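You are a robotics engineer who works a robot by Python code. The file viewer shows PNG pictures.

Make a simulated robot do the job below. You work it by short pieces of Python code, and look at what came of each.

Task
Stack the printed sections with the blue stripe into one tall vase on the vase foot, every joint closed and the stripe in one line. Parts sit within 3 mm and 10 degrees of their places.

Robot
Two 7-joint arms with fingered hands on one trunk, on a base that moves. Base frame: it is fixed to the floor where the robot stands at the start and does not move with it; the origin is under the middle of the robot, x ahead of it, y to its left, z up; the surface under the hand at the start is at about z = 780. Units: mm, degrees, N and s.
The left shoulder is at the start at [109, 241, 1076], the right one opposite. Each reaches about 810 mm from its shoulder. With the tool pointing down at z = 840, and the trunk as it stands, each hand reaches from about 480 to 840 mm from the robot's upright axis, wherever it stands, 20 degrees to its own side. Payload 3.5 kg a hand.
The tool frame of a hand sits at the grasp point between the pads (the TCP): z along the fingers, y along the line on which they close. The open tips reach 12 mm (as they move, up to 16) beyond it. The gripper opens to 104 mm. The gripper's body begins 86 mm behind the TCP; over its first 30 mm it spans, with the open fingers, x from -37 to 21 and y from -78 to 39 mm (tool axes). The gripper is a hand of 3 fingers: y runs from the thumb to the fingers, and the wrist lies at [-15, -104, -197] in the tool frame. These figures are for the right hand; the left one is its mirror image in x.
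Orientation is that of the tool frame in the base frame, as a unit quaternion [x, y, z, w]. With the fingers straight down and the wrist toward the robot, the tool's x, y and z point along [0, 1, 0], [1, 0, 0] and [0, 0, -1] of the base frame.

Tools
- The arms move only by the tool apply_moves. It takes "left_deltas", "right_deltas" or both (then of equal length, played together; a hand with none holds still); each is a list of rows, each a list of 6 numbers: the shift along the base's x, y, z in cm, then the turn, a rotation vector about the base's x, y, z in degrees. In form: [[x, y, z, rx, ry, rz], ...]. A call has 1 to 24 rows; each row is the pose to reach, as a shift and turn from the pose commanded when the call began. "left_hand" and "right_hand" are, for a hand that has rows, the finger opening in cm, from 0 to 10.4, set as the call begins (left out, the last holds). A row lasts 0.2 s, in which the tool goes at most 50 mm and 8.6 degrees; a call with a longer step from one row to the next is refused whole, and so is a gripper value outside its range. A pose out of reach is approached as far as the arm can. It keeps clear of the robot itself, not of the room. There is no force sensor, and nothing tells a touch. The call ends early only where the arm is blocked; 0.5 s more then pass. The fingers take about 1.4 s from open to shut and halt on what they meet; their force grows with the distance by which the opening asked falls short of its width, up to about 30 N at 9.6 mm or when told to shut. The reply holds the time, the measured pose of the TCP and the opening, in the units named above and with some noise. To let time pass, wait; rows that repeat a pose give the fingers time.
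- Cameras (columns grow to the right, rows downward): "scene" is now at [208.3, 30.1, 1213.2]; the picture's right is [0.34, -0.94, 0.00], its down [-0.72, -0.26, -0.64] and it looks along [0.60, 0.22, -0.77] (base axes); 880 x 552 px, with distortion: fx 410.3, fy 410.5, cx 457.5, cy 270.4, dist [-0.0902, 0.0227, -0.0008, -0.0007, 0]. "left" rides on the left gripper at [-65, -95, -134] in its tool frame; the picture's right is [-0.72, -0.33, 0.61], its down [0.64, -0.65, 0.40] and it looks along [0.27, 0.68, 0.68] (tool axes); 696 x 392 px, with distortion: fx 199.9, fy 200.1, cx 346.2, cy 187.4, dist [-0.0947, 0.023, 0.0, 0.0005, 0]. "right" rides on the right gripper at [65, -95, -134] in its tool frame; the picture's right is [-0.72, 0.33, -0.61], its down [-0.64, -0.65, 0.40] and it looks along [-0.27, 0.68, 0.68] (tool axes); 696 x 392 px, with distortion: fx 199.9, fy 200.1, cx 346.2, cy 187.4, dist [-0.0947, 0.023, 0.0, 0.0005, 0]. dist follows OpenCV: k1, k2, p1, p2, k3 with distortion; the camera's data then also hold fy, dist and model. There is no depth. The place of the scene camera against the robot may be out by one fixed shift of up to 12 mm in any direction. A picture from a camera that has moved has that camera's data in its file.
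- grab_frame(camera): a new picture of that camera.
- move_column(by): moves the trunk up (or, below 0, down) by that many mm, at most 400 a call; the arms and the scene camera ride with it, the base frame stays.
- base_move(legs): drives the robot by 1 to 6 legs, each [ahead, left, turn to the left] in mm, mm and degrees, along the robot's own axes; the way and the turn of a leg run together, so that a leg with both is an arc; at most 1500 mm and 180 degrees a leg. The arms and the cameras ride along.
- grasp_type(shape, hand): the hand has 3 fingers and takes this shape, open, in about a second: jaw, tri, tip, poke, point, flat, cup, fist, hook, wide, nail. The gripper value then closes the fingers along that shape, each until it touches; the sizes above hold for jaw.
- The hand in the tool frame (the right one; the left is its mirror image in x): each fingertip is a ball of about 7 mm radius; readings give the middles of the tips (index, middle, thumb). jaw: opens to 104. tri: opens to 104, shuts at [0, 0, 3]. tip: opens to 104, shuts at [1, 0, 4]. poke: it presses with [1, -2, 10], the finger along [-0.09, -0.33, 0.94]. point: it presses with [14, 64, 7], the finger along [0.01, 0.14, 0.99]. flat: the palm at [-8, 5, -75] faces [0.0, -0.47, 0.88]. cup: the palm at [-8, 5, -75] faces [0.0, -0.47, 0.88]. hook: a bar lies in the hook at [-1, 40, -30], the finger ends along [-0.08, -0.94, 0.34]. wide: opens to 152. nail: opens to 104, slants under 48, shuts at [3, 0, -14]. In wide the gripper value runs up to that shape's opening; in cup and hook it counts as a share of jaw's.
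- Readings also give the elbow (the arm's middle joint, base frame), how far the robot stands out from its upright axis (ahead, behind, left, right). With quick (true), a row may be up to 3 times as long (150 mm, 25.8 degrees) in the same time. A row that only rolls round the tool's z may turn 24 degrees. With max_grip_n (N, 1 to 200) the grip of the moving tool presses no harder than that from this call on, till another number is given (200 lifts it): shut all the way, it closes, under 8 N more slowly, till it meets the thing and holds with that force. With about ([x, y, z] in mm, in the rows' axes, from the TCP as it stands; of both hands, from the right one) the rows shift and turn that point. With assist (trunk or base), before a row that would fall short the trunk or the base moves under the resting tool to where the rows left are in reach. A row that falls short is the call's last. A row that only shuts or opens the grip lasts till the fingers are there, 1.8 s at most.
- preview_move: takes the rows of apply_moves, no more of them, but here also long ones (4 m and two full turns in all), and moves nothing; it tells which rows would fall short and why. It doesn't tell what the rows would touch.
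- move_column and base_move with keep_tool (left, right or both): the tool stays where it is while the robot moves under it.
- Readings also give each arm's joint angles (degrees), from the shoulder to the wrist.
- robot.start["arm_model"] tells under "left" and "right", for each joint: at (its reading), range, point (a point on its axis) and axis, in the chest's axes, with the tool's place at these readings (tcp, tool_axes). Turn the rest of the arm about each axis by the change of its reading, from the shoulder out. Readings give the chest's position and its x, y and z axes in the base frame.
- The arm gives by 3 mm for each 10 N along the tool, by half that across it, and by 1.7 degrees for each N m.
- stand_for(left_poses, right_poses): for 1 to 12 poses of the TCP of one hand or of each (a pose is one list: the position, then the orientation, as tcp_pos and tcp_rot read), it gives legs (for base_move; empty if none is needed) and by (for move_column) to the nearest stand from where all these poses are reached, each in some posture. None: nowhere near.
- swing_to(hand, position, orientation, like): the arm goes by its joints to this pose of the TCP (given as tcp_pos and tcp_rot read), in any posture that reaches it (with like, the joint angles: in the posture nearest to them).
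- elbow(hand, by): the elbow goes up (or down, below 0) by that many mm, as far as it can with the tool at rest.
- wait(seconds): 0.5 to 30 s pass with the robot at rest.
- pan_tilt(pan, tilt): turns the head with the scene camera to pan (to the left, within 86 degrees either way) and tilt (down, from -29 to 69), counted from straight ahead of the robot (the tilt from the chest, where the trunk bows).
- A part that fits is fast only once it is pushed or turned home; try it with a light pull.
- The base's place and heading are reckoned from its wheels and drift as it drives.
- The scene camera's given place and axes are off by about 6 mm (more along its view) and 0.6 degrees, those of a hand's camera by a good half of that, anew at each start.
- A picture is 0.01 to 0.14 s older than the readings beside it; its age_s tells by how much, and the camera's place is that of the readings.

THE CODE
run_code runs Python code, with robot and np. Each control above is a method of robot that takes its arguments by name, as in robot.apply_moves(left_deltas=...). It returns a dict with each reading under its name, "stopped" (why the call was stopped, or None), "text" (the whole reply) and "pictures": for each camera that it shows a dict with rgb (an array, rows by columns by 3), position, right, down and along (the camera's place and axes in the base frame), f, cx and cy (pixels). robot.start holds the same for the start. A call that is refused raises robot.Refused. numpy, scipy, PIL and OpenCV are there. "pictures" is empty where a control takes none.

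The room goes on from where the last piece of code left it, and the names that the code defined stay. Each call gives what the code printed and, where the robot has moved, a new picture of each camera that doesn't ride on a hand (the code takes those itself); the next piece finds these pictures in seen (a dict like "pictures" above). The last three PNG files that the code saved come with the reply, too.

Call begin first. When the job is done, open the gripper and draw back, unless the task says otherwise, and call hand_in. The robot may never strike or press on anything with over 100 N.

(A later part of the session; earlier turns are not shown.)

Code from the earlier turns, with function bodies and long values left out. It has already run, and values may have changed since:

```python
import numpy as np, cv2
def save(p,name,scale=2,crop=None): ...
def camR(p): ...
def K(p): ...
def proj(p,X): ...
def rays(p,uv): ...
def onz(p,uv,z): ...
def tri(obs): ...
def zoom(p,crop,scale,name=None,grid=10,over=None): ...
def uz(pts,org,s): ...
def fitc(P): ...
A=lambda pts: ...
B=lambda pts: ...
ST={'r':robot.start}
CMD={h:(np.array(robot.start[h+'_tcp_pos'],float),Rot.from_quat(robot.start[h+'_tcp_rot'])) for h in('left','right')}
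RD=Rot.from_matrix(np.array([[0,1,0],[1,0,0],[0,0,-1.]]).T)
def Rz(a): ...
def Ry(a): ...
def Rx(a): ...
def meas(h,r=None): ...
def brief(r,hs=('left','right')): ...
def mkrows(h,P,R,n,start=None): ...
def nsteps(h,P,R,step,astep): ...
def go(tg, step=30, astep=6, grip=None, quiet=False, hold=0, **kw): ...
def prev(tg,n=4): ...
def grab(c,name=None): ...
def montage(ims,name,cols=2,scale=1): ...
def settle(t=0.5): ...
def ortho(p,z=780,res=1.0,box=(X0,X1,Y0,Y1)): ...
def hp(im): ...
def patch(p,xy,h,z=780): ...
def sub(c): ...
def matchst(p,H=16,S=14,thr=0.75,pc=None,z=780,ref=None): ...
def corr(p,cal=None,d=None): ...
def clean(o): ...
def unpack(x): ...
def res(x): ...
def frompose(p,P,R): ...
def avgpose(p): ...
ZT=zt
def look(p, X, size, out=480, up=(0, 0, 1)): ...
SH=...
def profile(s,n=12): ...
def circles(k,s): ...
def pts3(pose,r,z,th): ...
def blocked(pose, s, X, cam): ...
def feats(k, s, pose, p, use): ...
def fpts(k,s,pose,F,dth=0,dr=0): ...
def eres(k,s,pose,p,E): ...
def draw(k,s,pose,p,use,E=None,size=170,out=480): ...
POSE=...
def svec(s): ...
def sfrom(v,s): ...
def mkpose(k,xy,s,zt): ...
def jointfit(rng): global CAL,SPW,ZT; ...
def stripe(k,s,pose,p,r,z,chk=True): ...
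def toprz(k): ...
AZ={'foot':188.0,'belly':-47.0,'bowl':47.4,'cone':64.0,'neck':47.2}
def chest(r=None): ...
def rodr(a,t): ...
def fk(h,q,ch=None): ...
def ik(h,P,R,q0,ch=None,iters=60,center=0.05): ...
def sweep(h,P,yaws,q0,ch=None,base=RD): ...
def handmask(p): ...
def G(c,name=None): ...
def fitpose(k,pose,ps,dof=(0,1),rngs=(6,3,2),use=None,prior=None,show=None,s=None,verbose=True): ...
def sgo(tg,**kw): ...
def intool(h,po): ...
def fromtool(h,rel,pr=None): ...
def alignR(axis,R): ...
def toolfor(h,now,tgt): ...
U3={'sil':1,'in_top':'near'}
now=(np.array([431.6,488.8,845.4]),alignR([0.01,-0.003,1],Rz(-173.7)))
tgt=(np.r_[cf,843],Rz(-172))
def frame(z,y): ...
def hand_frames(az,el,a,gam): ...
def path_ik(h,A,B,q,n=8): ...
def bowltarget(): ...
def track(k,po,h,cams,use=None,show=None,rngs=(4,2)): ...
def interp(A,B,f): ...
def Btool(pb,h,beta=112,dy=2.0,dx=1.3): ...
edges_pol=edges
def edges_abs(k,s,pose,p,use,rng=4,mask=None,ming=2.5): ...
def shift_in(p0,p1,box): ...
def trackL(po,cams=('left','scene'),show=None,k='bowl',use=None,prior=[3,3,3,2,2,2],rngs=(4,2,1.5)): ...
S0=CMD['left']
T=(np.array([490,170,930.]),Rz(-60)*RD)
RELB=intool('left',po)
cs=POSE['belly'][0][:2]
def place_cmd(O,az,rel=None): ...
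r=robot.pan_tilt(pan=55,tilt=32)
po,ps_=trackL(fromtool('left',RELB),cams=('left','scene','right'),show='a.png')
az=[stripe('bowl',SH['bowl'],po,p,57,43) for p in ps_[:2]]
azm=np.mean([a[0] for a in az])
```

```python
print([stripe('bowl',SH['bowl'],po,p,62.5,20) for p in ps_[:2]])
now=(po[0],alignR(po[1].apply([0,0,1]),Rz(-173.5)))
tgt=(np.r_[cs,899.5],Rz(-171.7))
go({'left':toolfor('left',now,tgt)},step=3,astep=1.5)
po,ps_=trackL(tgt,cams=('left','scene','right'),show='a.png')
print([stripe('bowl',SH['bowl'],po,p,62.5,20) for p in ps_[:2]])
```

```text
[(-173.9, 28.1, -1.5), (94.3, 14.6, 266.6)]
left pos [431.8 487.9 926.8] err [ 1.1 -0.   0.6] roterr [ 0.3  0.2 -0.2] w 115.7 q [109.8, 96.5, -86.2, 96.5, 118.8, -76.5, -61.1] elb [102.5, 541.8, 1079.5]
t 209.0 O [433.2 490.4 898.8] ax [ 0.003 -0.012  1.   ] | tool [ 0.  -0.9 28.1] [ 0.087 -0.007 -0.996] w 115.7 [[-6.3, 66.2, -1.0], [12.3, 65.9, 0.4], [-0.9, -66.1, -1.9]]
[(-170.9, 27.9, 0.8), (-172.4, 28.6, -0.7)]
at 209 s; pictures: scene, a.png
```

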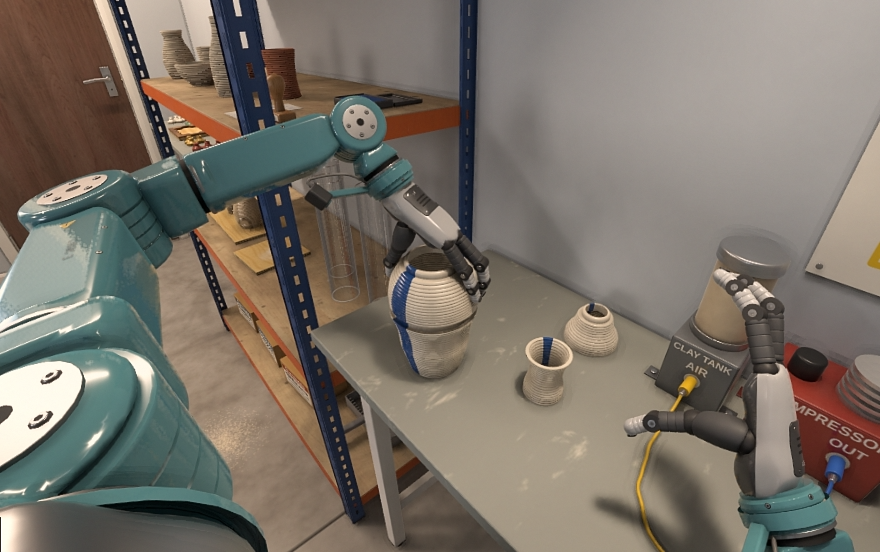

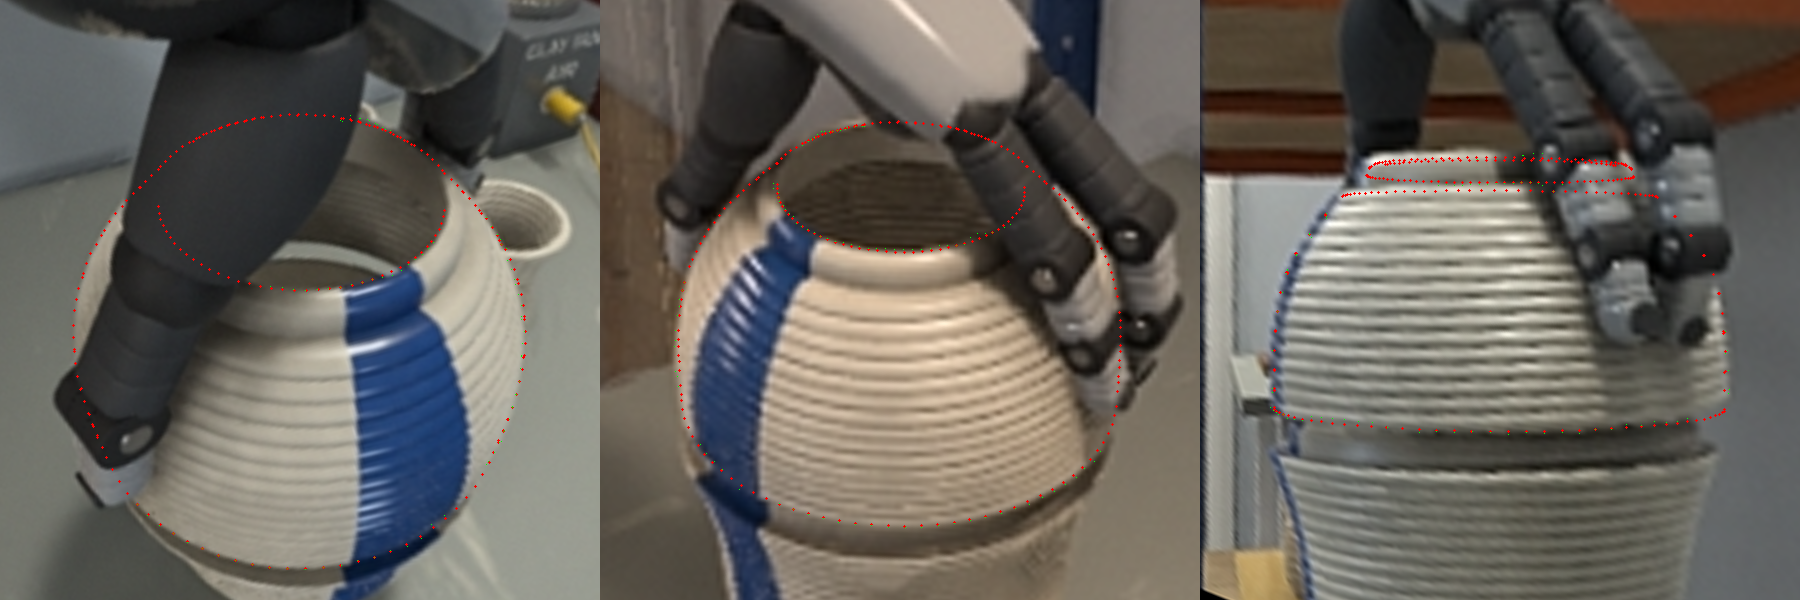

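```python
now=(po[0],alignR([0.003,-0.008,1],Rz(-171.7)))
tgt=(np.r_[cs,897.5],Rz(-171.7))
go({'left':toolfor('left',now,tgt)},step=1.5,astep=1)
z=897.5
for dz in (6,6.5):
    z-=dz
    go({'left':(CMD['left'][0]-[0,0,dz],None)},step=1.5)
    po,ps_=trackL((np.r_[cs,z],Rz(-171.7)),cams=('left','scene','right'))
    if po[0][2]>z+2.5: break
montage([look(p,np.r_[cs,890],190,600) for p in ps_],'a.png',3)
```

```text
left pos [430.7 488.4 924.5] err [ 1.1  0.4 -0.4] roterr [-0.2 -0.   0. ] w 116.0 q [109.6, 97.2, -86.6, 96.4, 119.9, -75.8, -62.0] elb [98.4, 543.0, 1077.9]
left pos [429.  487.9 919. ] err [-0.6 -0.1  0.1] roterr [-0.1  0.  -0.2] w 116.0 q [109.0, 97.4, -87.2, 96.7, 120.0, -74.8, -62.6] elb [97.5, 545.0, 1081.1]
t 210.7 O [431.4 489.9 891. ] ax [-0.004 -0.002  1.   ] | tool [ 0.7 -0.4 28.2] [ 0.083 -0.003 -0.997] w 116.0 [[-6.3, 66.2, -1.0], [12.3, 65.9, 0.4], [0.7, -66.4, -1.7]]
left pos [430.7 488.9 915.1] err [1.1 0.9 2.7] roterr [-0.1  0.1 -0.2] w 116.1 q [108.5, 97.4, -87.6, 96.8, 120.0, -74.1, -63.0] elb [97.5, 545.0, 1081.1]
t 212.1 O [431.5 489.9 886.3] ax [0.02  0.023 1.   ] | tool [-1.3 -0.3 28.8] [ 0.116 -0.014 -0.993] w 116.1 [[-6.3, 66.2, -1.0], [12.3, 65.9, 0.4], [-0.1, -66.2, -2.1]]
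at 212 s; pictures: scene, a.png
```

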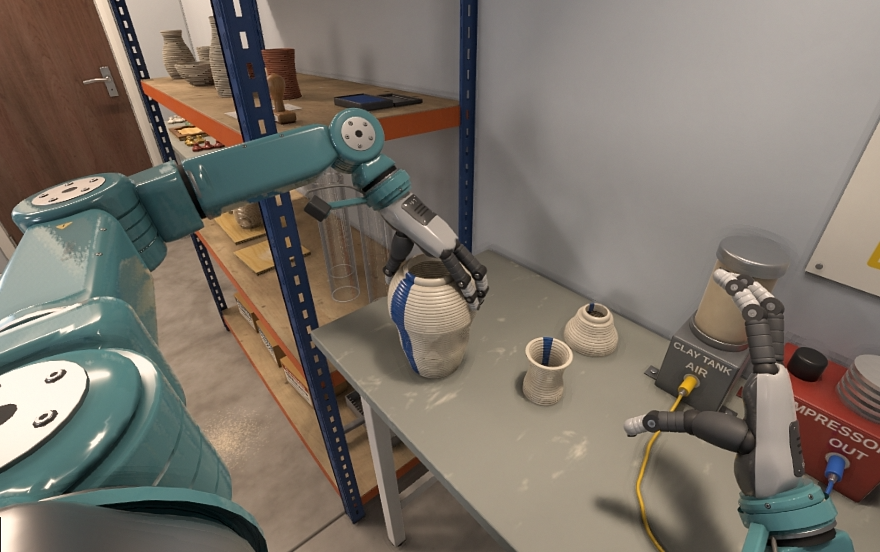

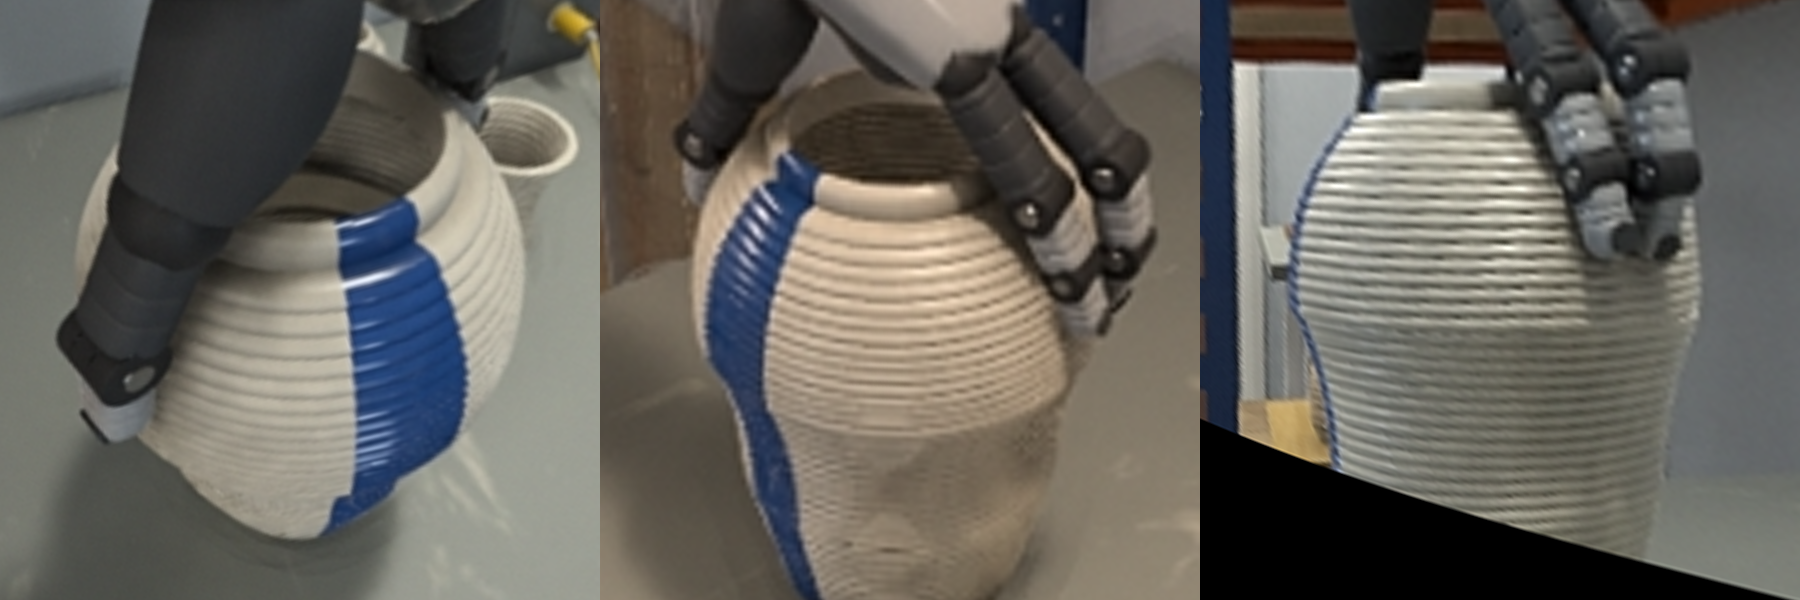

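```python
go({'left':(CMD['left'][0]+[0,0,1.5],None)},step=1,quiet=True)
go({'left':(None,None)},grip={'left':140}); settle()
go({'left':(CMD['left'][0]+[0,0,25],None)},step=5,quiet=True)
sgo({'left':(CMD['left'][0]+[0,0,70],Rz(-50)*RD)},step=15,astep=4); settle()
po,ps_=trackL((np.r_[cs,886.5],Rz(-171.7)),cams=('left','scene','right'),show='b.png',rngs=(2.5,2,1.5))
print([stripe('bowl',SH['bowl'],po,p,35.3,67.7) for p in ps_[:2]])
montage([look(p,np.r_[cs,890],190,600) for p in ps_],'a.png',3)
```

```text
left pos [428.9 488.  914.3] err [-0.7 -0.   0.4] roterr [-0.1  0.  -0.2] w 140.2 q [108.5, 97.7, -87.5, 96.9, 120.1, -74.0, -63.1] elb [97.9, 541.0, 1076.6]
left pos [ 428.9  488.1 1010. ] err [-0.7  0.1  1.1] roterr [-0.1  0.2  0.1] w 140.2 q [113.7, 92.1, -74.5, 90.8, 118.1, -89.9, -44.8] elb [122.5, 543.1, 1092.3]
t 218.6 O [430.6 488.6 887. ] ax [0.022 0.029 0.999] | tool [  2.    0.8 122.7] [ 0.032 -0.009 -0.999] w 140.2 [[-7.1, 76.8, -9.0], [10.4, 77.3, -7.6], [0.4, -78.2, -9.2]]
[(-172.9, 22.3, 358.8), (-171.9, 26.4, -0.2)]
at 219 s; pictures: scene, b.png, a.png
```

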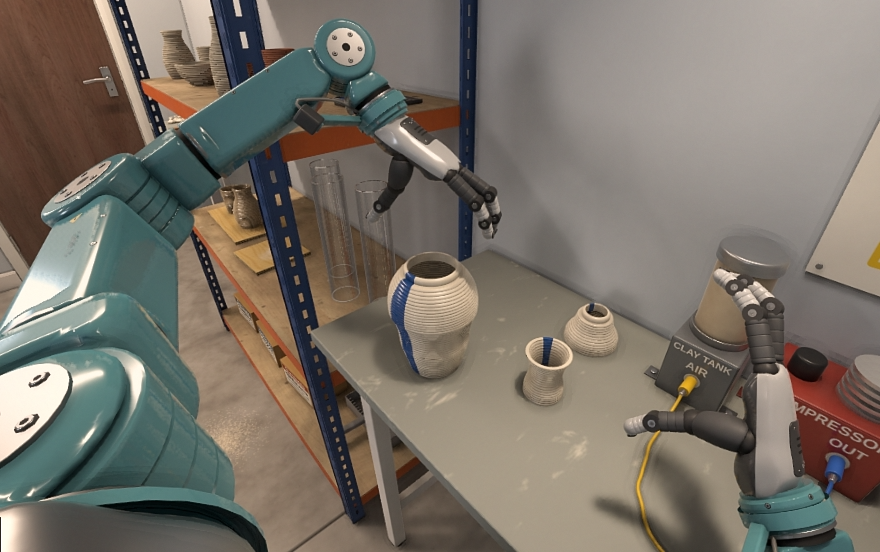

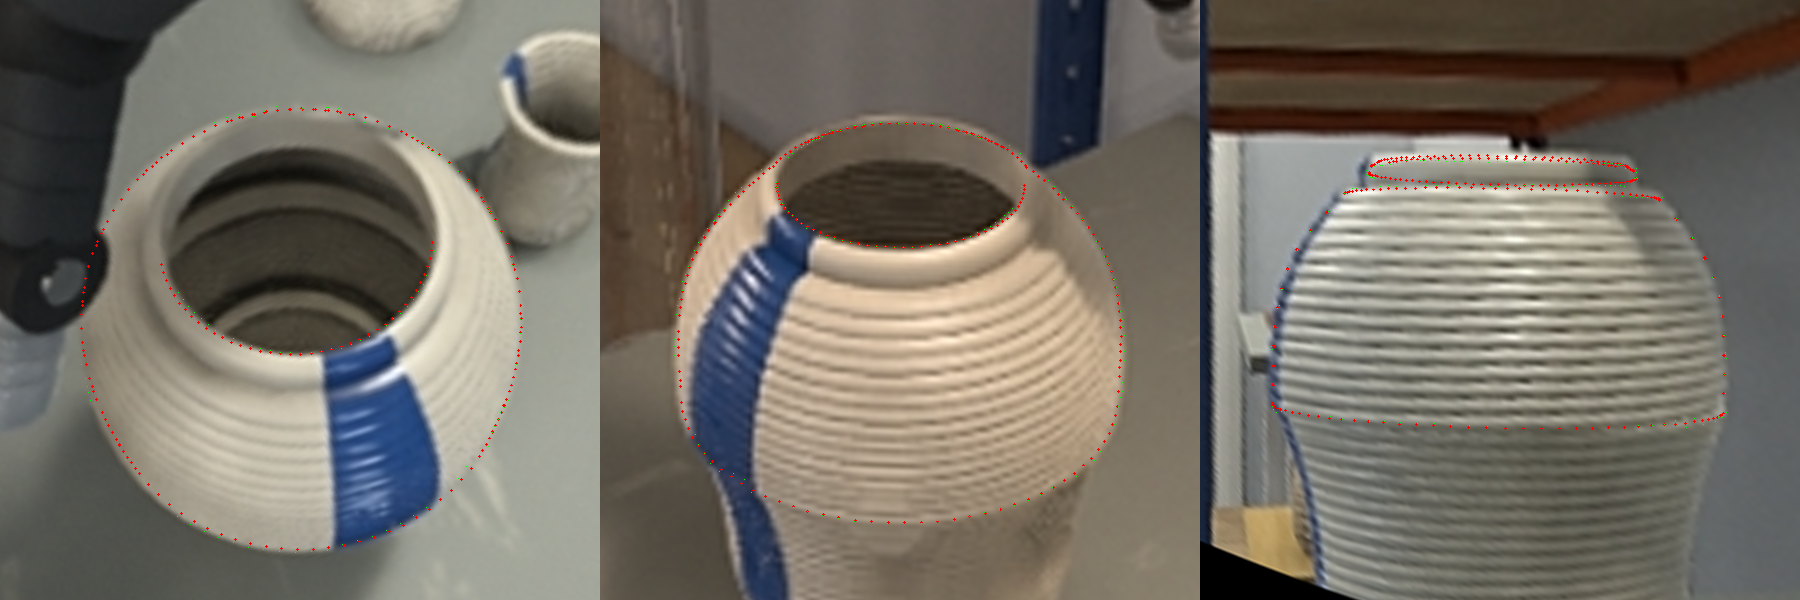

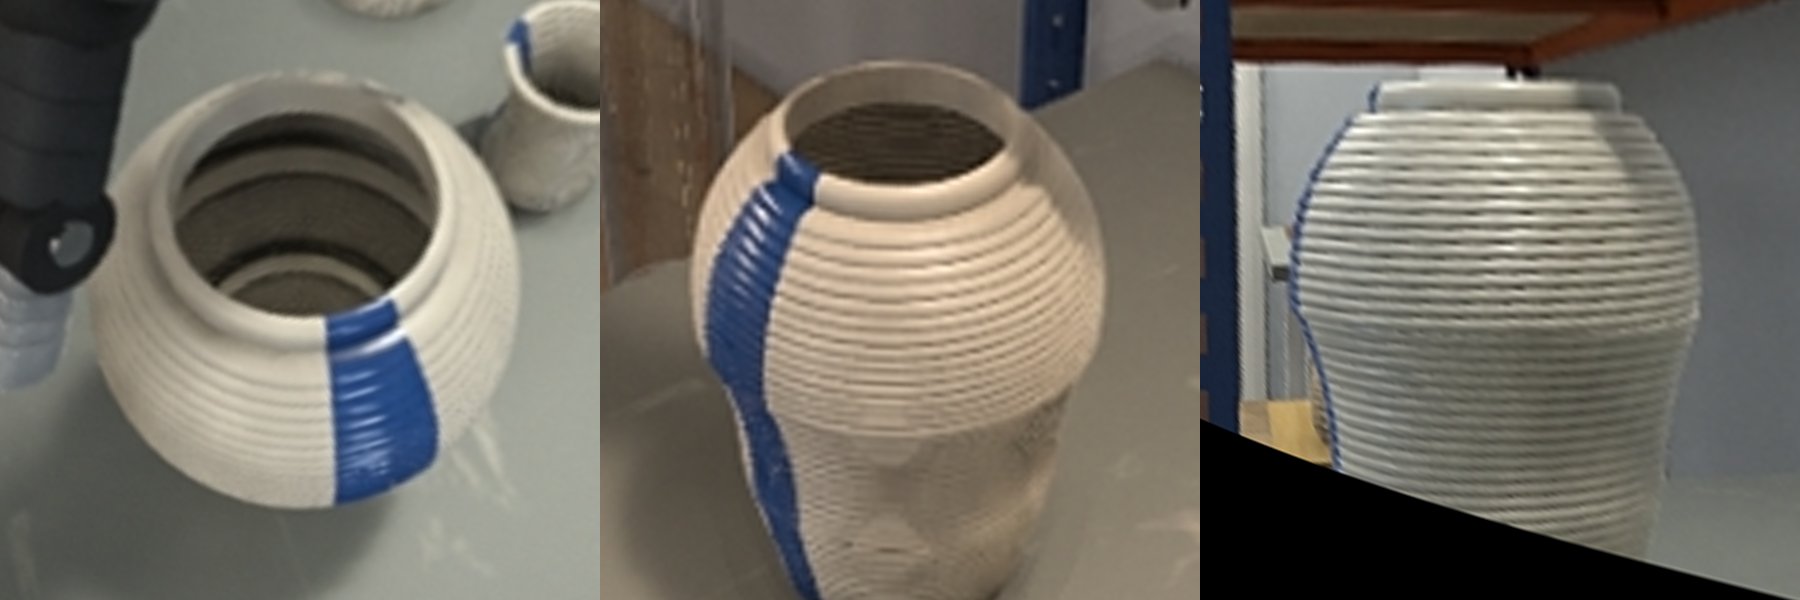

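```python
edges=edges_pol
UT={'sil':1,'in_top':'near','in_bot':'far'}
for pp in ([ps_[0]],[ps_[1]],ps_[:2]):
    pq=fitpose('bowl',(np.r_[cs,886.3],Rz(-172)),pp,dof=(0,1,2),rngs=(3,2,1.5),use=UT,show='a.png')
qL=ST['r']['left_joint angles']
print('cone'); sweep('left',(675,381,797),range(-100,81,20),qL)
print('stack cone'); sweep('left',(432,490,985),range(-100,121,20),qL)
print('neck'); sweep('left',(527,346,830),range(-120,41,20),qL)
print('stack neck'); sweep('left',(432,490,1065),range(-100,121,20),qL)
```

```text
bowl O [430.2 490.3 889. ] axis [0. 0. 1.] x [-2.  -0.   2.7] sd [0.15 0.1  0.28] n [183] rms [0.29]
bowl O [430.  487.4 889.9] axis [0. 0. 1.] x [-2.2 -2.9  3.6] sd [0.39 0.62 0.47] n [210] rms [0.35]
bowl O [430.9 489.8 888. ] axis [0. 0. 1.] x [-1.3 -0.5  1.7] sd [0.1  0.08 0.11] n [176, 217] rms [0.37, 0.44]
cone
0 err 0 mg 63 [ 84.  53. -74.  75.  63. -52.  26.] elb [ 301.  466. 1017.] wr [571. 396. 994.]
20 err 0 mg 51 [ 81.  50. -70.  78.  47. -64.  52.] elb [ 309.  455. 1006.] wr [572. 359. 994.]
40 err 0 mg 38 [ 84.  45. -73.  76.  40. -77.  73.] elb [ 328.  435. 1007.] wr [585. 325. 994.]
60 err 0 mg 29 [ 89.  39. -79.  68.  41. -86.  91.] elb [ 353.  407. 1018.] wr [610. 298. 994.]
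80 err 0 mg 22 [ 93.  30. -86.  55.  47. -93. 105.] elb [ 378.  368. 1030.] wr [642. 281. 994.]
-20 err 0 mg 64 [ 82.  52. -69.  66.  83. -51. -10.] elb [ 304.  461. 1012.] wr [582. 431. 994.]
-40 err 0 mg 48 [ 79.  44. -53.  50.  90. -65. -46.] elb [326. 433. 996.] wr [605. 460. 994.]
-60 err 3 mg 9 [ 91.  28. -43.  11.  85. -80. -85.] elb [ 381.  364. 1035.] wr [634. 478. 994.]
-80 err 47 mg 2 [  95.   25.  -43.    4.   81.  -92. -104.] elb [ 390.  348. 1054.] wr [ 637.  470. 1005.]
-100 err 88 mg 2 [  96.   24.  -45.    4.   76. -102. -120.] elb [ 393.  342. 1061.] wr [ 644.  460. 1020.]
stack cone
0 err 0 mg 29 [ 94. 104. -61. 115.  92. -70.  14.] elb [  61.  538. 1102.] wr [ 328.  505. 1182.]
20 err 0 mg 22 [ 79. 105. -49. 122.  81. -73.  42.] elb [  64.  537. 1121.] wr [ 329.  468. 1182.]
40 err 0 mg 19 [ 53. 107. -26. 125.  74. -79.  68.] elb [  82.  533. 1154.] wr [ 342.  434. 1182.]
60 err 0 mg 20 [ 26. 119.  -8. 124.  79. -79.  94.] elb [ 108.  506. 1224.] wr [ 367.  407. 1182.]
80 err 0 mg 23 [ 11. 124.   2. 119.  85. -86. 113.] elb [ 146.  488. 1250.] wr [ 399.  390. 1182.]
100 err 0 mg 17 [  1. 130.   8. 112.  94. -92. 129.] elb [ 181.  469. 1264.] wr [ 435.  385. 1182.]
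120 err 0 mg 12 [ -7. 135.  10. 103. 105. -96. 141.] elb [ 212.  451. 1271.] wr [ 471.  392. 1182.]
-20 err 0 mg 37 [ 97. 102. -65. 107. 106. -71. -14.] elb [  73.  540. 1097.] wr [ 339.  540. 1182.]
-40 err 0 mg 37 [ 93.  98. -61.  97. 117. -78. -38.] elb [  97.  542. 1096.] wr [ 362.  569. 1182.]
-60 err 0 mg 24 [ 89.  91. -56.  87. 122. -91. -58.] elb [ 133.  542. 1090.] wr [ 393.  588. 1182.]
-80 err 0 mg 10 [  98.   83.  -63.   77.  123. -105.  -75.] elb [ 173.  536. 1087.] wr [ 429.  595. 1182.]
-100 err 9 mg 2 [ 116.   76.  -84.   69.  125. -113.  -94.] elb [ 204.  526. 1103.] wr [ 465.  590. 1182.]
neck
0 err 0 mg 24 [ 81.  77. -75. 120.  54. -60.  51.] elb [ 199.  528. 1050.] wr [ 423.  361. 1027.]
20 err 0 mg 22 [ 79.  72. -72. 122.  45. -77.  74.] elb [ 222.  518. 1037.] wr [ 424.  324. 1027.]
40 err 0 mg 23 [ 89.  65. -82. 121.  44. -91.  95.] elb [ 255.  502. 1043.] wr [ 437.  290. 1027.]
-20 err 0 mg 30 [ 81.  79. -74. 114.  72. -50.  19.] elb [ 190.  530. 1053.] wr [ 434.  396. 1027.]
-40 err 0 mg 39 [ 73.  77. -64. 105.  92. -52. -16.] elb [ 197.  527. 1042.] wr [ 457.  425. 1027.]
-60 err 0 mg 49 [ 67.  70. -53.  95. 103. -65. -44.] elb [ 218.  516. 1020.] wr [ 488.  444. 1027.]
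-80 err 0 mg 35 [ 71.  63. -52.  84. 108. -80. -66.] elb [ 249.  499. 1008.] wr [ 524.  451. 1027.]
-100 err 0 mg 25 [ 82.  58. -64.  73. 114. -90. -86.] elb [ 282.  481. 1021.] wr [ 560.  446. 1027.]
-120 err 0 mg 16 [  91.   52.  -78.   64.  117.  -99. -106.] elb [ 314.  458. 1039.] wr [ 592.  429. 1027.]
stack neck
0 err 0 mg 27 [ 98.  96. -47. 108.  94. -88.  13.] elb [ 102.  542. 1100.] wr [ 328.  505. 1262.]
20 err 0 mg 22 [ 80.  95. -30. 114.  83. -93.  37.] elb [ 107.  542. 1108.] wr [ 329.  468. 1262.]
40 err 0 mg 6 [  97.   88.  -44.  116.   72. -109.   57.] elb [ 143.  540. 1097.] wr [ 342.  434. 1262.]
60 err 52 mg 2 [ 133.   82.  -83.  116.   68. -113.   78.] elb [ 166.  535. 1116.] wr [ 366.  407. 1263.]
80 err 95 mg 2 [ 157.   75. -113.  112.   73. -113.   99.] elb [ 180.  525. 1155.] wr [ 398.  388. 1265.]
100 err 64 mg 2 [ 168.   64. -138.  104.   86. -113.  120.] elb [ 194.  502. 1205.] wr [ 444.  384. 1247.]
120 err 71 mg 2 [ 168.   55. -145.   95.   98. -113.  136.] elb [ 213.  476. 1239.] wr [ 477.  385. 1256.]
-20 err 0 mg 26 [101.  94. -51.  99. 104. -89. -10.] elb [ 112.  542. 1098.] wr [ 339.  540. 1262.]
-40 err 0 mg 19 [ 99.  89. -48.  89. 112. -96. -31.] elb [ 138.  541. 1097.] wr [ 362.  569. 1262.]
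-60 err 0 mg 9 [ 111.   83.  -60.   79.  118. -106.  -50.] elb [ 170.  536. 1102.] wr [ 393.  588. 1262.]
-80 err 13 mg 2 [ 126.   77.  -79.   68.  124. -113.  -70.] elb [ 197.  527. 1121.] wr [ 429.  595. 1262.]
-100 err 77 mg 2 [ 141.   69. -104.   59.  131. -113.  -92.] elb [ 221.  511. 1154.] wr [ 465.  592. 1264.]
at 219 s; pictures: a.png
```

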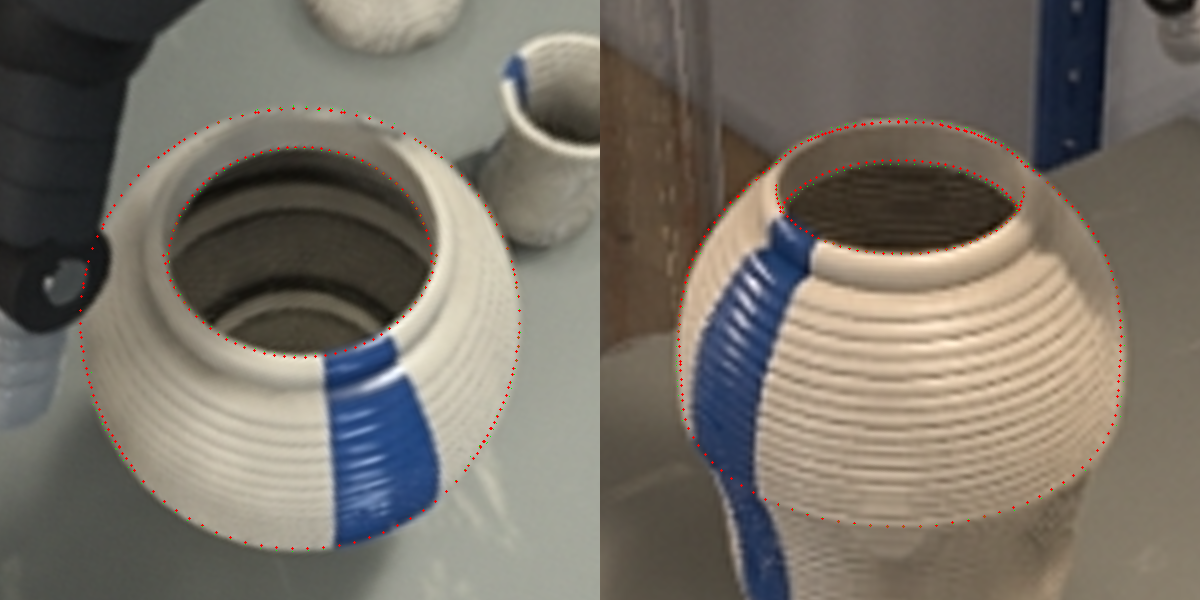

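```python
cs=np.array([431.4,490.0]); POSE['bowl']=(np.r_[cs,887.0],Rz(-172))
STACK=[(64,780,925),(46,925,957)]
def clear(h,q=None):
    q=q if q is not None else ST['r'][h+'_joint angles']; P,R,pts,_=fk(h,q); out=[]
    cam=P+R@np.array([-65 if h=='left' else 65,-95,-134])
    for a,b,rad in ((pts[1],pts[3],60),(pts[3],pts[5],48),(pts[5],P+R@[0,-50,-110],42),(cam,cam,25)):
        X=a+(b-a)*np.linspace(0,1,25)[:,None]; d=1e9
        for r_,z0,z1 in STACK:
            dh=np.maximum(np.linalg.norm(X[:,:2]-cs,axis=1)-r_,0); dz=np.maximum(X[:,2]-z1,0); d=min(d,np.hypot(dh,dz).min()-rad)
        out.append(round(d))
    return out
sgo({'right':((500,-40,1000),None)},step=40)
r=robot.grasp_type(shape='jaw',hand='left'); ST['r']=r
sgo({'left':((560,390,1020),Rz(0)*RD)},step=25,astep=6); print(clear('left'))
Rc=Rz(20)*RD
Pc=np.r_[POSE['cone'][0][:2],796.5]-Rc.apply([1.3,-0.3,0])
sgo({'left':(Pc+[0,0,130],Rc)},step=25,astep=6); print(clear('left'))
r=robot.pan_tilt(pan=40,tilt=35); ST['r']=r
```

```text
right pos [498.1 -40.8 998.5] err [-1.9 -0.8 -1.5] roterr [-0.2  0.3 -0.4] w 148.1 q [58.4, 47.5, -65.2, 106.6, 35.5, 37.0, 63.5] elb [272.4, -443.8, 927.0]
left pos [ 559.2  390.5 1018.5] err [-0.8  0.5 -1.5] roterr [-0.1  0.1 -0. ] w 103.1 q [113.4, 71.9, -75.8, 102.2, 79.3, -80.0, 30.3] elb [224.0, 519.6, 1110.3]
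[164, 159, 149, 207]
left pos [675.7 380.7 926.7] err [0.2 0.4 0.2] roterr [-0.1  0.2 -0.4] w 103.1 q [108.5, 52.6, -87.3, 80.2, 63.8, -71.8, 50.4] elb [313.7, 463.5, 1093.6]
[94, 97, 160, 220]
at 227 s; pictures: scene
```

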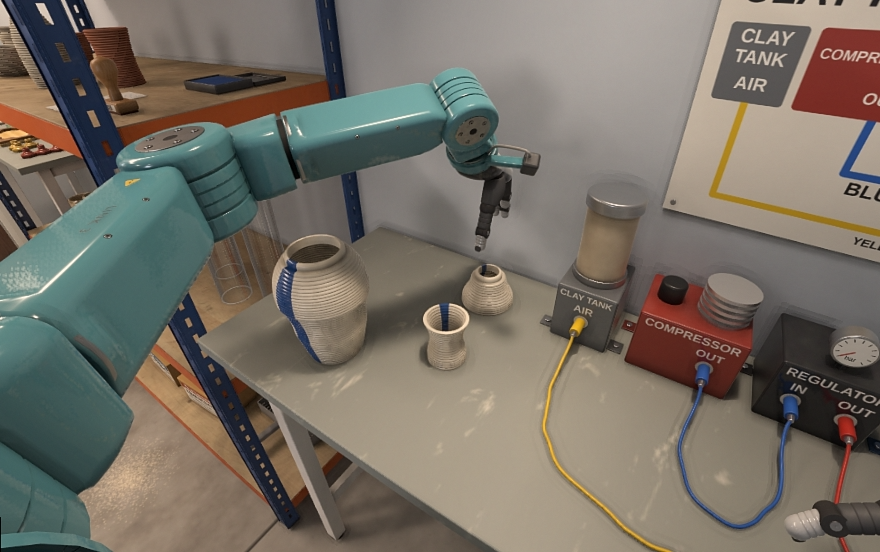

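```python
r=robot.elbow(hand='left',by=70); ST['r']=r; brief(r,('left',)); print(clear('left'))
UC={'sil':1,'in_top':'near','in_bot':'far'}
for dz in (85,50,25,10):
    sgo({'left':(Pc+[0,0,dz],Rc)},step=10,quiet=True); settle()
    pl=G('left'); ps=G('scene')
    po=fitpose('cone',POSE['cone'],[pl],dof=(0,1),rngs=(5,2),use=UC); po2=fitpose('cone',POSE['cone'],[ps],dof=(0,1),rngs=(5,2),use=UC)
    c=clear('left'); print(dz,meas('left')[0],'in tool',intool('left',po)[0].round(1),'elbow',ST['r']['left_elbow'],c)
    if np.linalg.norm(po[0]-POSE['cone'][0])>3.5 or min(c)<45: break
montage([draw('cone',SH['cone'],po,q,UC,size=180,out=600) for q in (pl,ps)],'a.png',2)
```

```text
left pos [675.1 380.7 926.6] err [-0.4  0.4  0.1] roterr [-0.2 -0.   0. ] w 103.1 q [131.1, 48.2, -124.7, 80.1, 79.3, -55.9, 56.8] elb [309.3, 449.0, 1163.0]
[162, 142, 161, 220]
cone O [674.1 380.6 779.7] axis [0. 0. 1.] x [-0.7 -0.9] sd [0.08 0.08] n [190] rms [0.2]
cone O [674.8 381.8 779.7] axis [0. 0. 1.] x [0.  0.4] sd [0.17 0.15] n [200] rms [0.17]
85 [675.5 381.  881. ] in tool [  0.1  -1.5 101.3] elbow [316.3, 450.1, 1143.1] [142, 110, 140, 199]
cone O [674.1 380.4 779.7] axis [0. 0. 1.] x [-0.7 -1. ] sd [0.08 0.09] n [156] rms [0.22]
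cone O [674.6 381.7 779.7] axis [0. 0. 1.] x [-0.1  0.3] sd [0.19 0.16] n [170] rms [0.18]
50 [675.1 381.5 846.7] in tool [-0.7 -1.3 67. ] elbow [320.0, 451.4, 1122.5] [120, 83, 125, 188]
cone O [674.8 380.9 779.7] axis [0. 0. 1.] x [ 0.1 -0.5] sd [0.09 0.09] n [129] rms [0.16]
cone O [674.6 381.8 779.7] axis [0. 0. 1.] x [-0.2  0.4] sd [0.23 0.18] n [138] rms [0.19]
25 [676.1 381.3 821.8] in tool [ 0.1 -1.3 42.1] elbow [324.4, 450.1, 1109.8] [107, 65, 114, 183]
cone O [674.7 380.2 779.7] axis [0. 0. 1.] x [-0.1 -1.2] sd [0.11 0.1 ] n [108] rms [0.29]
cone O [674.6 381.8 779.7] axis [0. 0. 1.] x [-0.1  0.3] sd [0.29 0.22] n [96] rms [0.21]
10 [675.8 380.7 807.3] in tool [-0.1 -1.2 27.6] elbow [327.9, 450.6, 1103.5] [100, 56, 108, 182]
at 235 s; pictures: scene, a.png
```

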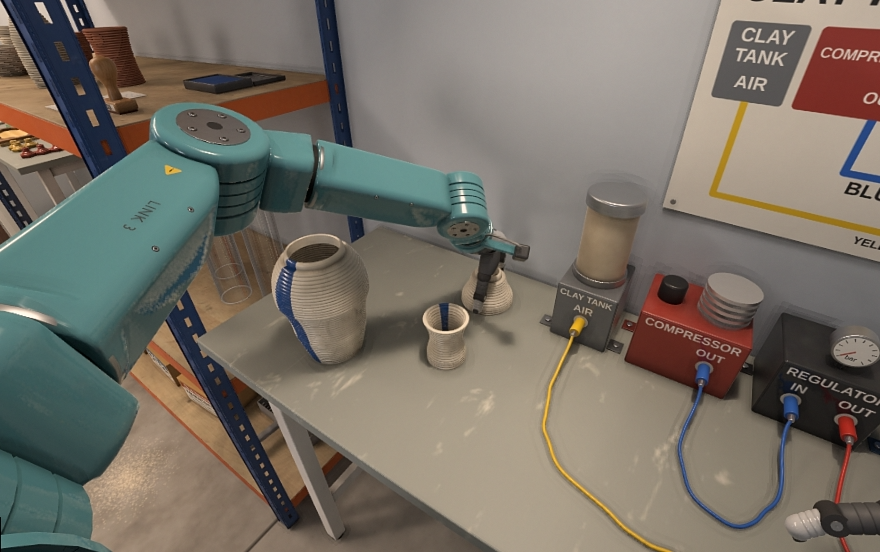

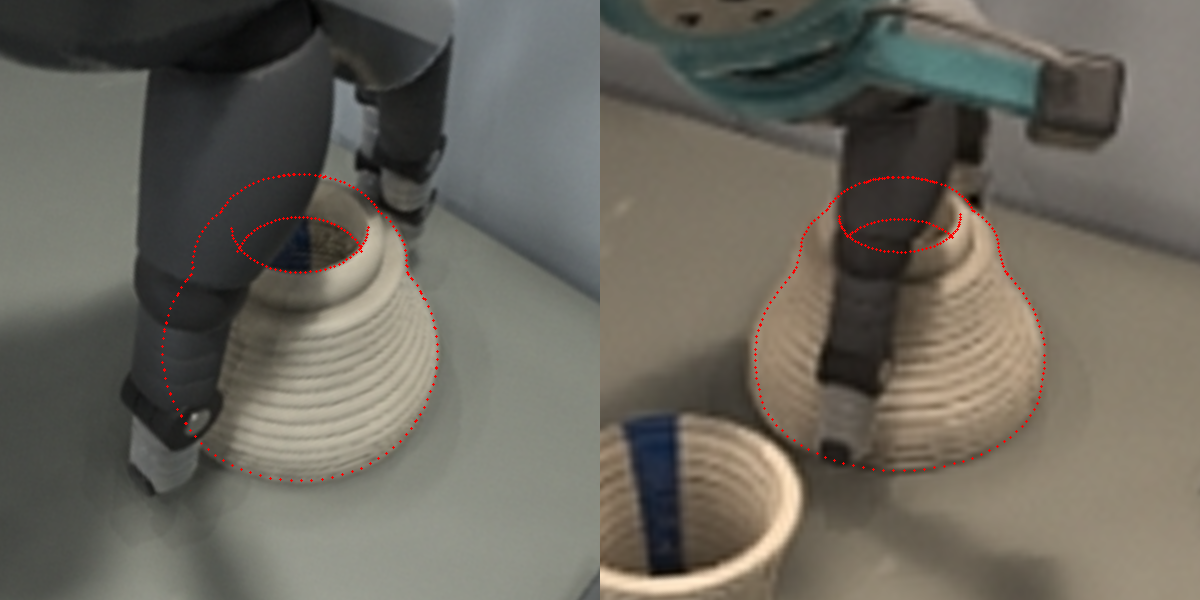

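```python
sgo({'left':(Pc+Rc.apply([-1,-0.7,0.5]),Rc)},step=4); settle()
pc=(POSE['cone'][0],Rz(AZ['cone']))
pc,_=trackL(pc,k='cone',use=UC)
go({'left':(None,None)},grip={'left':60},max_grip_n=15); settle(1)
pc,_=trackL(pc,k='cone',use=UC); RELC=intool('left',pc)
sgo({'left':(CMD['left'][0]+[0,0,15],None)},step=5); settle()
pc,_=trackL(fromtool('left',RELC),k='cone',use=UC,show='a.png')
```

```text
left pos [675.5 380.1 795.8] err [ 0.3  1.  -0.2] roterr [ 0.  0. -0.] w 103.1 q [114.6, 47.6, -123.4, 78.6, 65.2, -45.5, 68.3] elb [330.9, 444.2, 1100.3]
t 236.3 O [676.3 382.9 778.3] ax [-0.013 -0.006  1.   ] | tool [ 2.3  1.6 17.3] [-0.001 -0.014 -1.   ] w 103.1 [[-5.8, 57.4, 3.8], [11.1, 59.8, 3.6], [-0.4, -59.1, 1.8]]
left pos [675.4 380.1 796. ] err [0.2 1.  0. ] roterr [-0.   0.2  0.1] w 88.8 q [114.7, 47.6, -123.4, 78.5, 65.5, -45.6, 68.1] elb [330.9, 444.2, 1100.3]
t 238.6 O [672.2 380.9 781.1] ax [-0.013 -0.005  1.   ] | tool [ 1.8 -2.8 14.8] [ 0.    -0.017 -1.   ] w 88.8 [[-6.3, 46.8, 4.8], [10.7, 47.0, 4.1], [0.4, -49.5, 4.0]]
left pos [675.3 378.7 810.4] err [ 0.1 -0.4 -0.6] roterr [-0.1  0.1  0.1] w 88.7 q [116.2, 48.3, -122.7, 79.5, 66.3, -47.2, 66.9] elb [325.0, 446.3, 1104.4]
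t 240.1 O [671.4 379.5 795.3] ax [-0.03   0.012  0.999] | tool [ 2.1 -3.4 14.8] [ 0.021 -0.025 -0.999] w 88.7 [[-5.2, 46.8, 5.1], [10.7, 47.0, 4.1], [-0.6, -51.0, 3.7]]
at 240 s; pictures: scene, a.png
```

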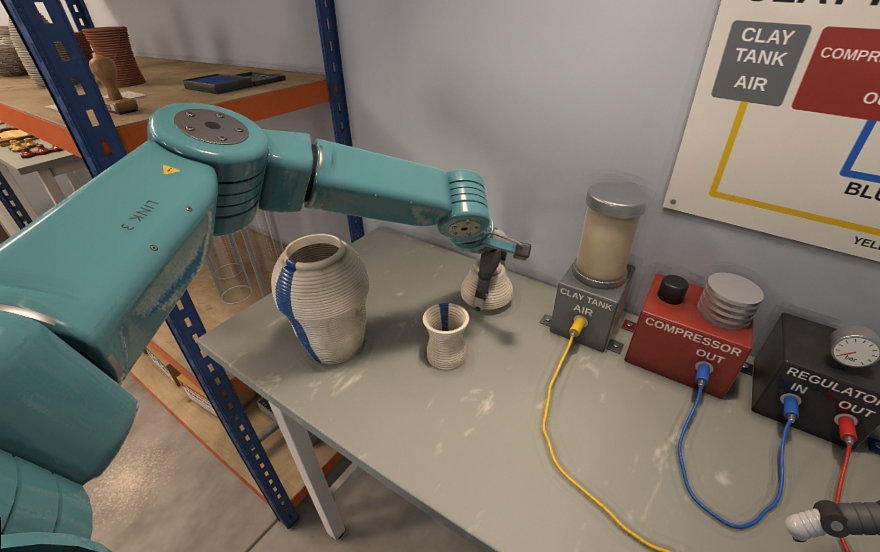

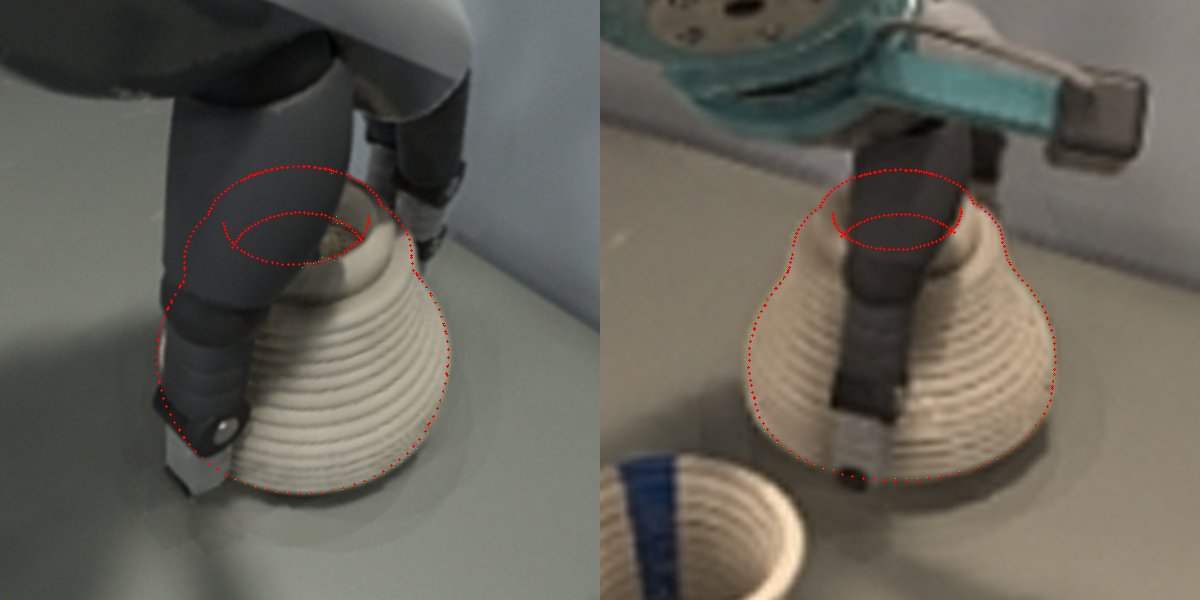

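```python
sgo({'left':(np.r_[CMD['left'][0][:2],905],None)},step=15)
sgo({'left':((590,310,905),Rz(30)*RD)},step=20); print(clear('left'))
sgo({'left':((530,180,880),Rz(55)*RD)},step=20,astep=4); print(clear('left'))
sgo({'left':((530,180,806),None)},step=12)
r=robot.pan_tilt(pan=25,tilt=48); ST['r']=r; settle()
pc,ps_=trackL(fromtool('left',RELC),k='cone',use=UC,cams=('left','scene','right'),show='a.png')
```

```text
left pos [675.7 379.2 905.1] err [0.5 0.1 0.1] roterr [-0.   0.2  0.1] w 88.8 q [125.6, 49.9, -118.6, 80.8, 74.5, -57.2, 57.8] elb [313.3, 453.5, 1141.3]
left pos [589.9 309.9 905.1] err [-0.1 -0.1  0.1] roterr [ 0.1 -0.1 -0. ] w 88.5 q [129.9, 52.5, -119.1, 108.6, 64.0, -74.7, 90.4] elb [297.9, 464.9, 1156.6]
[158, 141, 150, 240]
left pos [529.7 181.9 880.4] err [-0.3  1.9  0.4] roterr [-0.1 -0.2 -0.2] w 88.5 q [125.6, 27.4, -114.7, 111.6, 76.4, -96.5, 136.0] elb [374.9, 355.1, 1168.0]
[172, 184, 258, 357]
left pos [530.5 179.6 805.2] err [ 0.5 -0.4 -0.8] roterr [ 0.   0.1 -0.2] w 88.5 q [115.8, 24.9, -119.2, 108.8, 67.7, -91.9, 140.9] elb [385.1, 344.1, 1123.0]
t 249.4 O [526.6 177.1 789.7] ax [-0.021  0.009  1.   ] | tool [ 1.5 -4.2 15.7] [ 0.024 -0.005 -1.   ] w 88.6 [[-6.0, 44.6, 5.4], [11.9, 46.2, 4.6], [0.4, -51.1, 3.8]]
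at 249 s; pictures: scene, a.png
```

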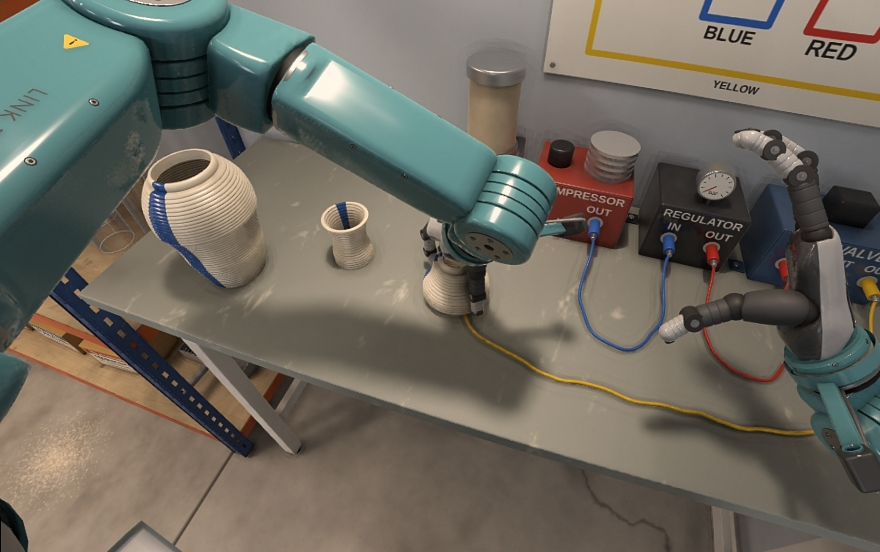

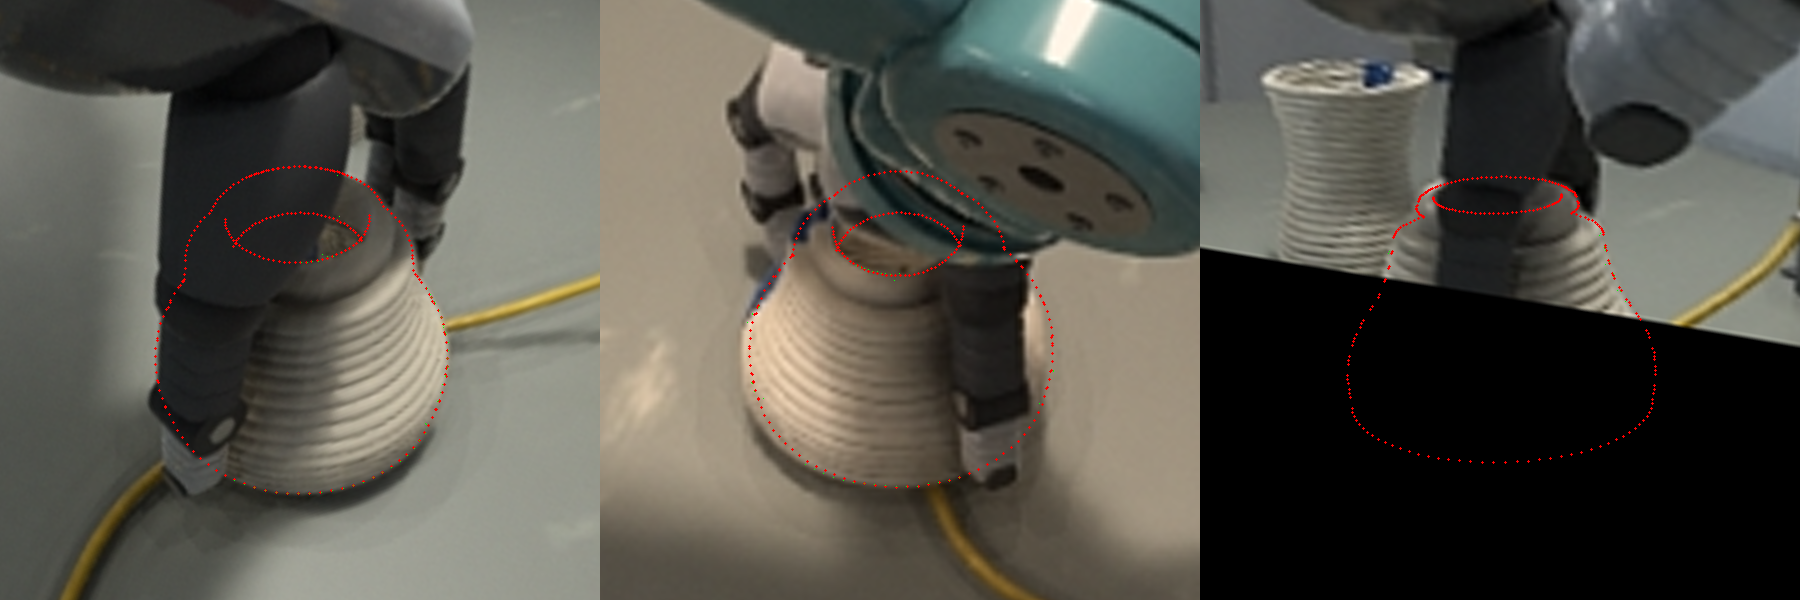

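```python
sgo({'right':((500,-130,1020),None)},step=40)
sgo({'left':((530,180,825),None)},step=10,quiet=True)
sgo({'left':((562,102,825),Rz(52)*RD)},step=15)
sgo({'left':((562,102,802),None)},step=6,quiet=True)
sgo({'left':((562,102,795),None)},step=2)
go({'left':(None,None)},grip={'left':104}); settle()
sgo({'left':((562,102,825),None)},step=6,quiet=True)
sgo({'left':((562,102,890),None)},step=15,quiet=True)
sgo({'left':((560,110,890),Rz(-15)*RD)},step=15,astep=7); settle(); pl1=G('left')
sgo({'left':((560,110,890),Rz(-80)*RD)},step=15,astep=7); settle(); pl2=G('left'); ps=G('scene')
pc=fitpose('cone',(np.array([558,99,ZT]),Rz(96)),[pl1,pl2,ps],dof=(0,1),rngs=(7,3,2),use=UC,show='a.png')
print([stripe('cone',SH['cone'],pc,p,*rz) for p in (pl1,pl2,ps) for rz in ((19.5,60.4),(38,25))]); print(clear('left'))
```

```text
right pos [ 498.4 -128.1 1018.9] err [-1.6  1.9 -1.1] roterr [-0.2  0.2 -0.1] w 148.1 q [60.1, 60.9, -64.6, 106.3, 34.6, 46.7, 73.9] elb [238.6, -490.9, 973.9]
left pos [561.5 102.6 825. ] err [-0.5  0.6  0. ] roterr [-0.2  0.1 -0.2] w 88.6 q [114.9, 12.3, -114.1, 94.6, 72.1, -93.1, 134.8] elb [405.0, 279.9, 1125.8]
left pos [562.5 101.6 796. ] err [ 0.5 -0.4  1. ] roterr [-0.2  0.1 -0.2] w 88.6 q [112.2, 10.9, -116.6, 92.8, 70.0, -90.5, 136.4] elb [408.0, 276.1, 1108.4]
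left pos [563.  102.2 794.3] err [ 1.   0.2 -0.7] roterr [-0.2  0.1 -0.2] w 100.8 q [112.2, 10.9, -116.6, 92.9, 70.0, -90.4, 136.4] elb [408.0, 276.1, 1108.4]
left pos [561.3 110.5 890.1] err [1.3 0.5 0.1] roterr [ 0.2 -0.1 -0.1] w 100.6 q [125.1, 36.4, -113.8, 113.6, 64.3, -57.5, 72.9] elb [355.4, 398.9, 1158.9]
left pos [558.9 109.4 889.5] err [-1.1 -0.6 -0.5] roterr [-0.3 -0.  -0. ] w 100.6 q [111.5, 39.5, -99.7, 90.2, 118.0, -53.9, -38.3] elb [357.9, 411.1, 1107.7]
cone O [558.5 102.9 779.7] axis [0. 0. 1.] x [0.5 3.9] sd [0.07 0.06] n [177, 166, 173] rms [0.39, 0.32, 0.4]
[(95.7, 27.0, -0.3), (97.2, 23.5, 1.2), (93.6, 27.2, 357.6), (93.7, 27.0, 357.7), (98.5, 27.6, 2.5), (98.0, 25.6, 2.0)]
[104, 116, 246, 233]
at 266 s; pictures: scene, a.png
```

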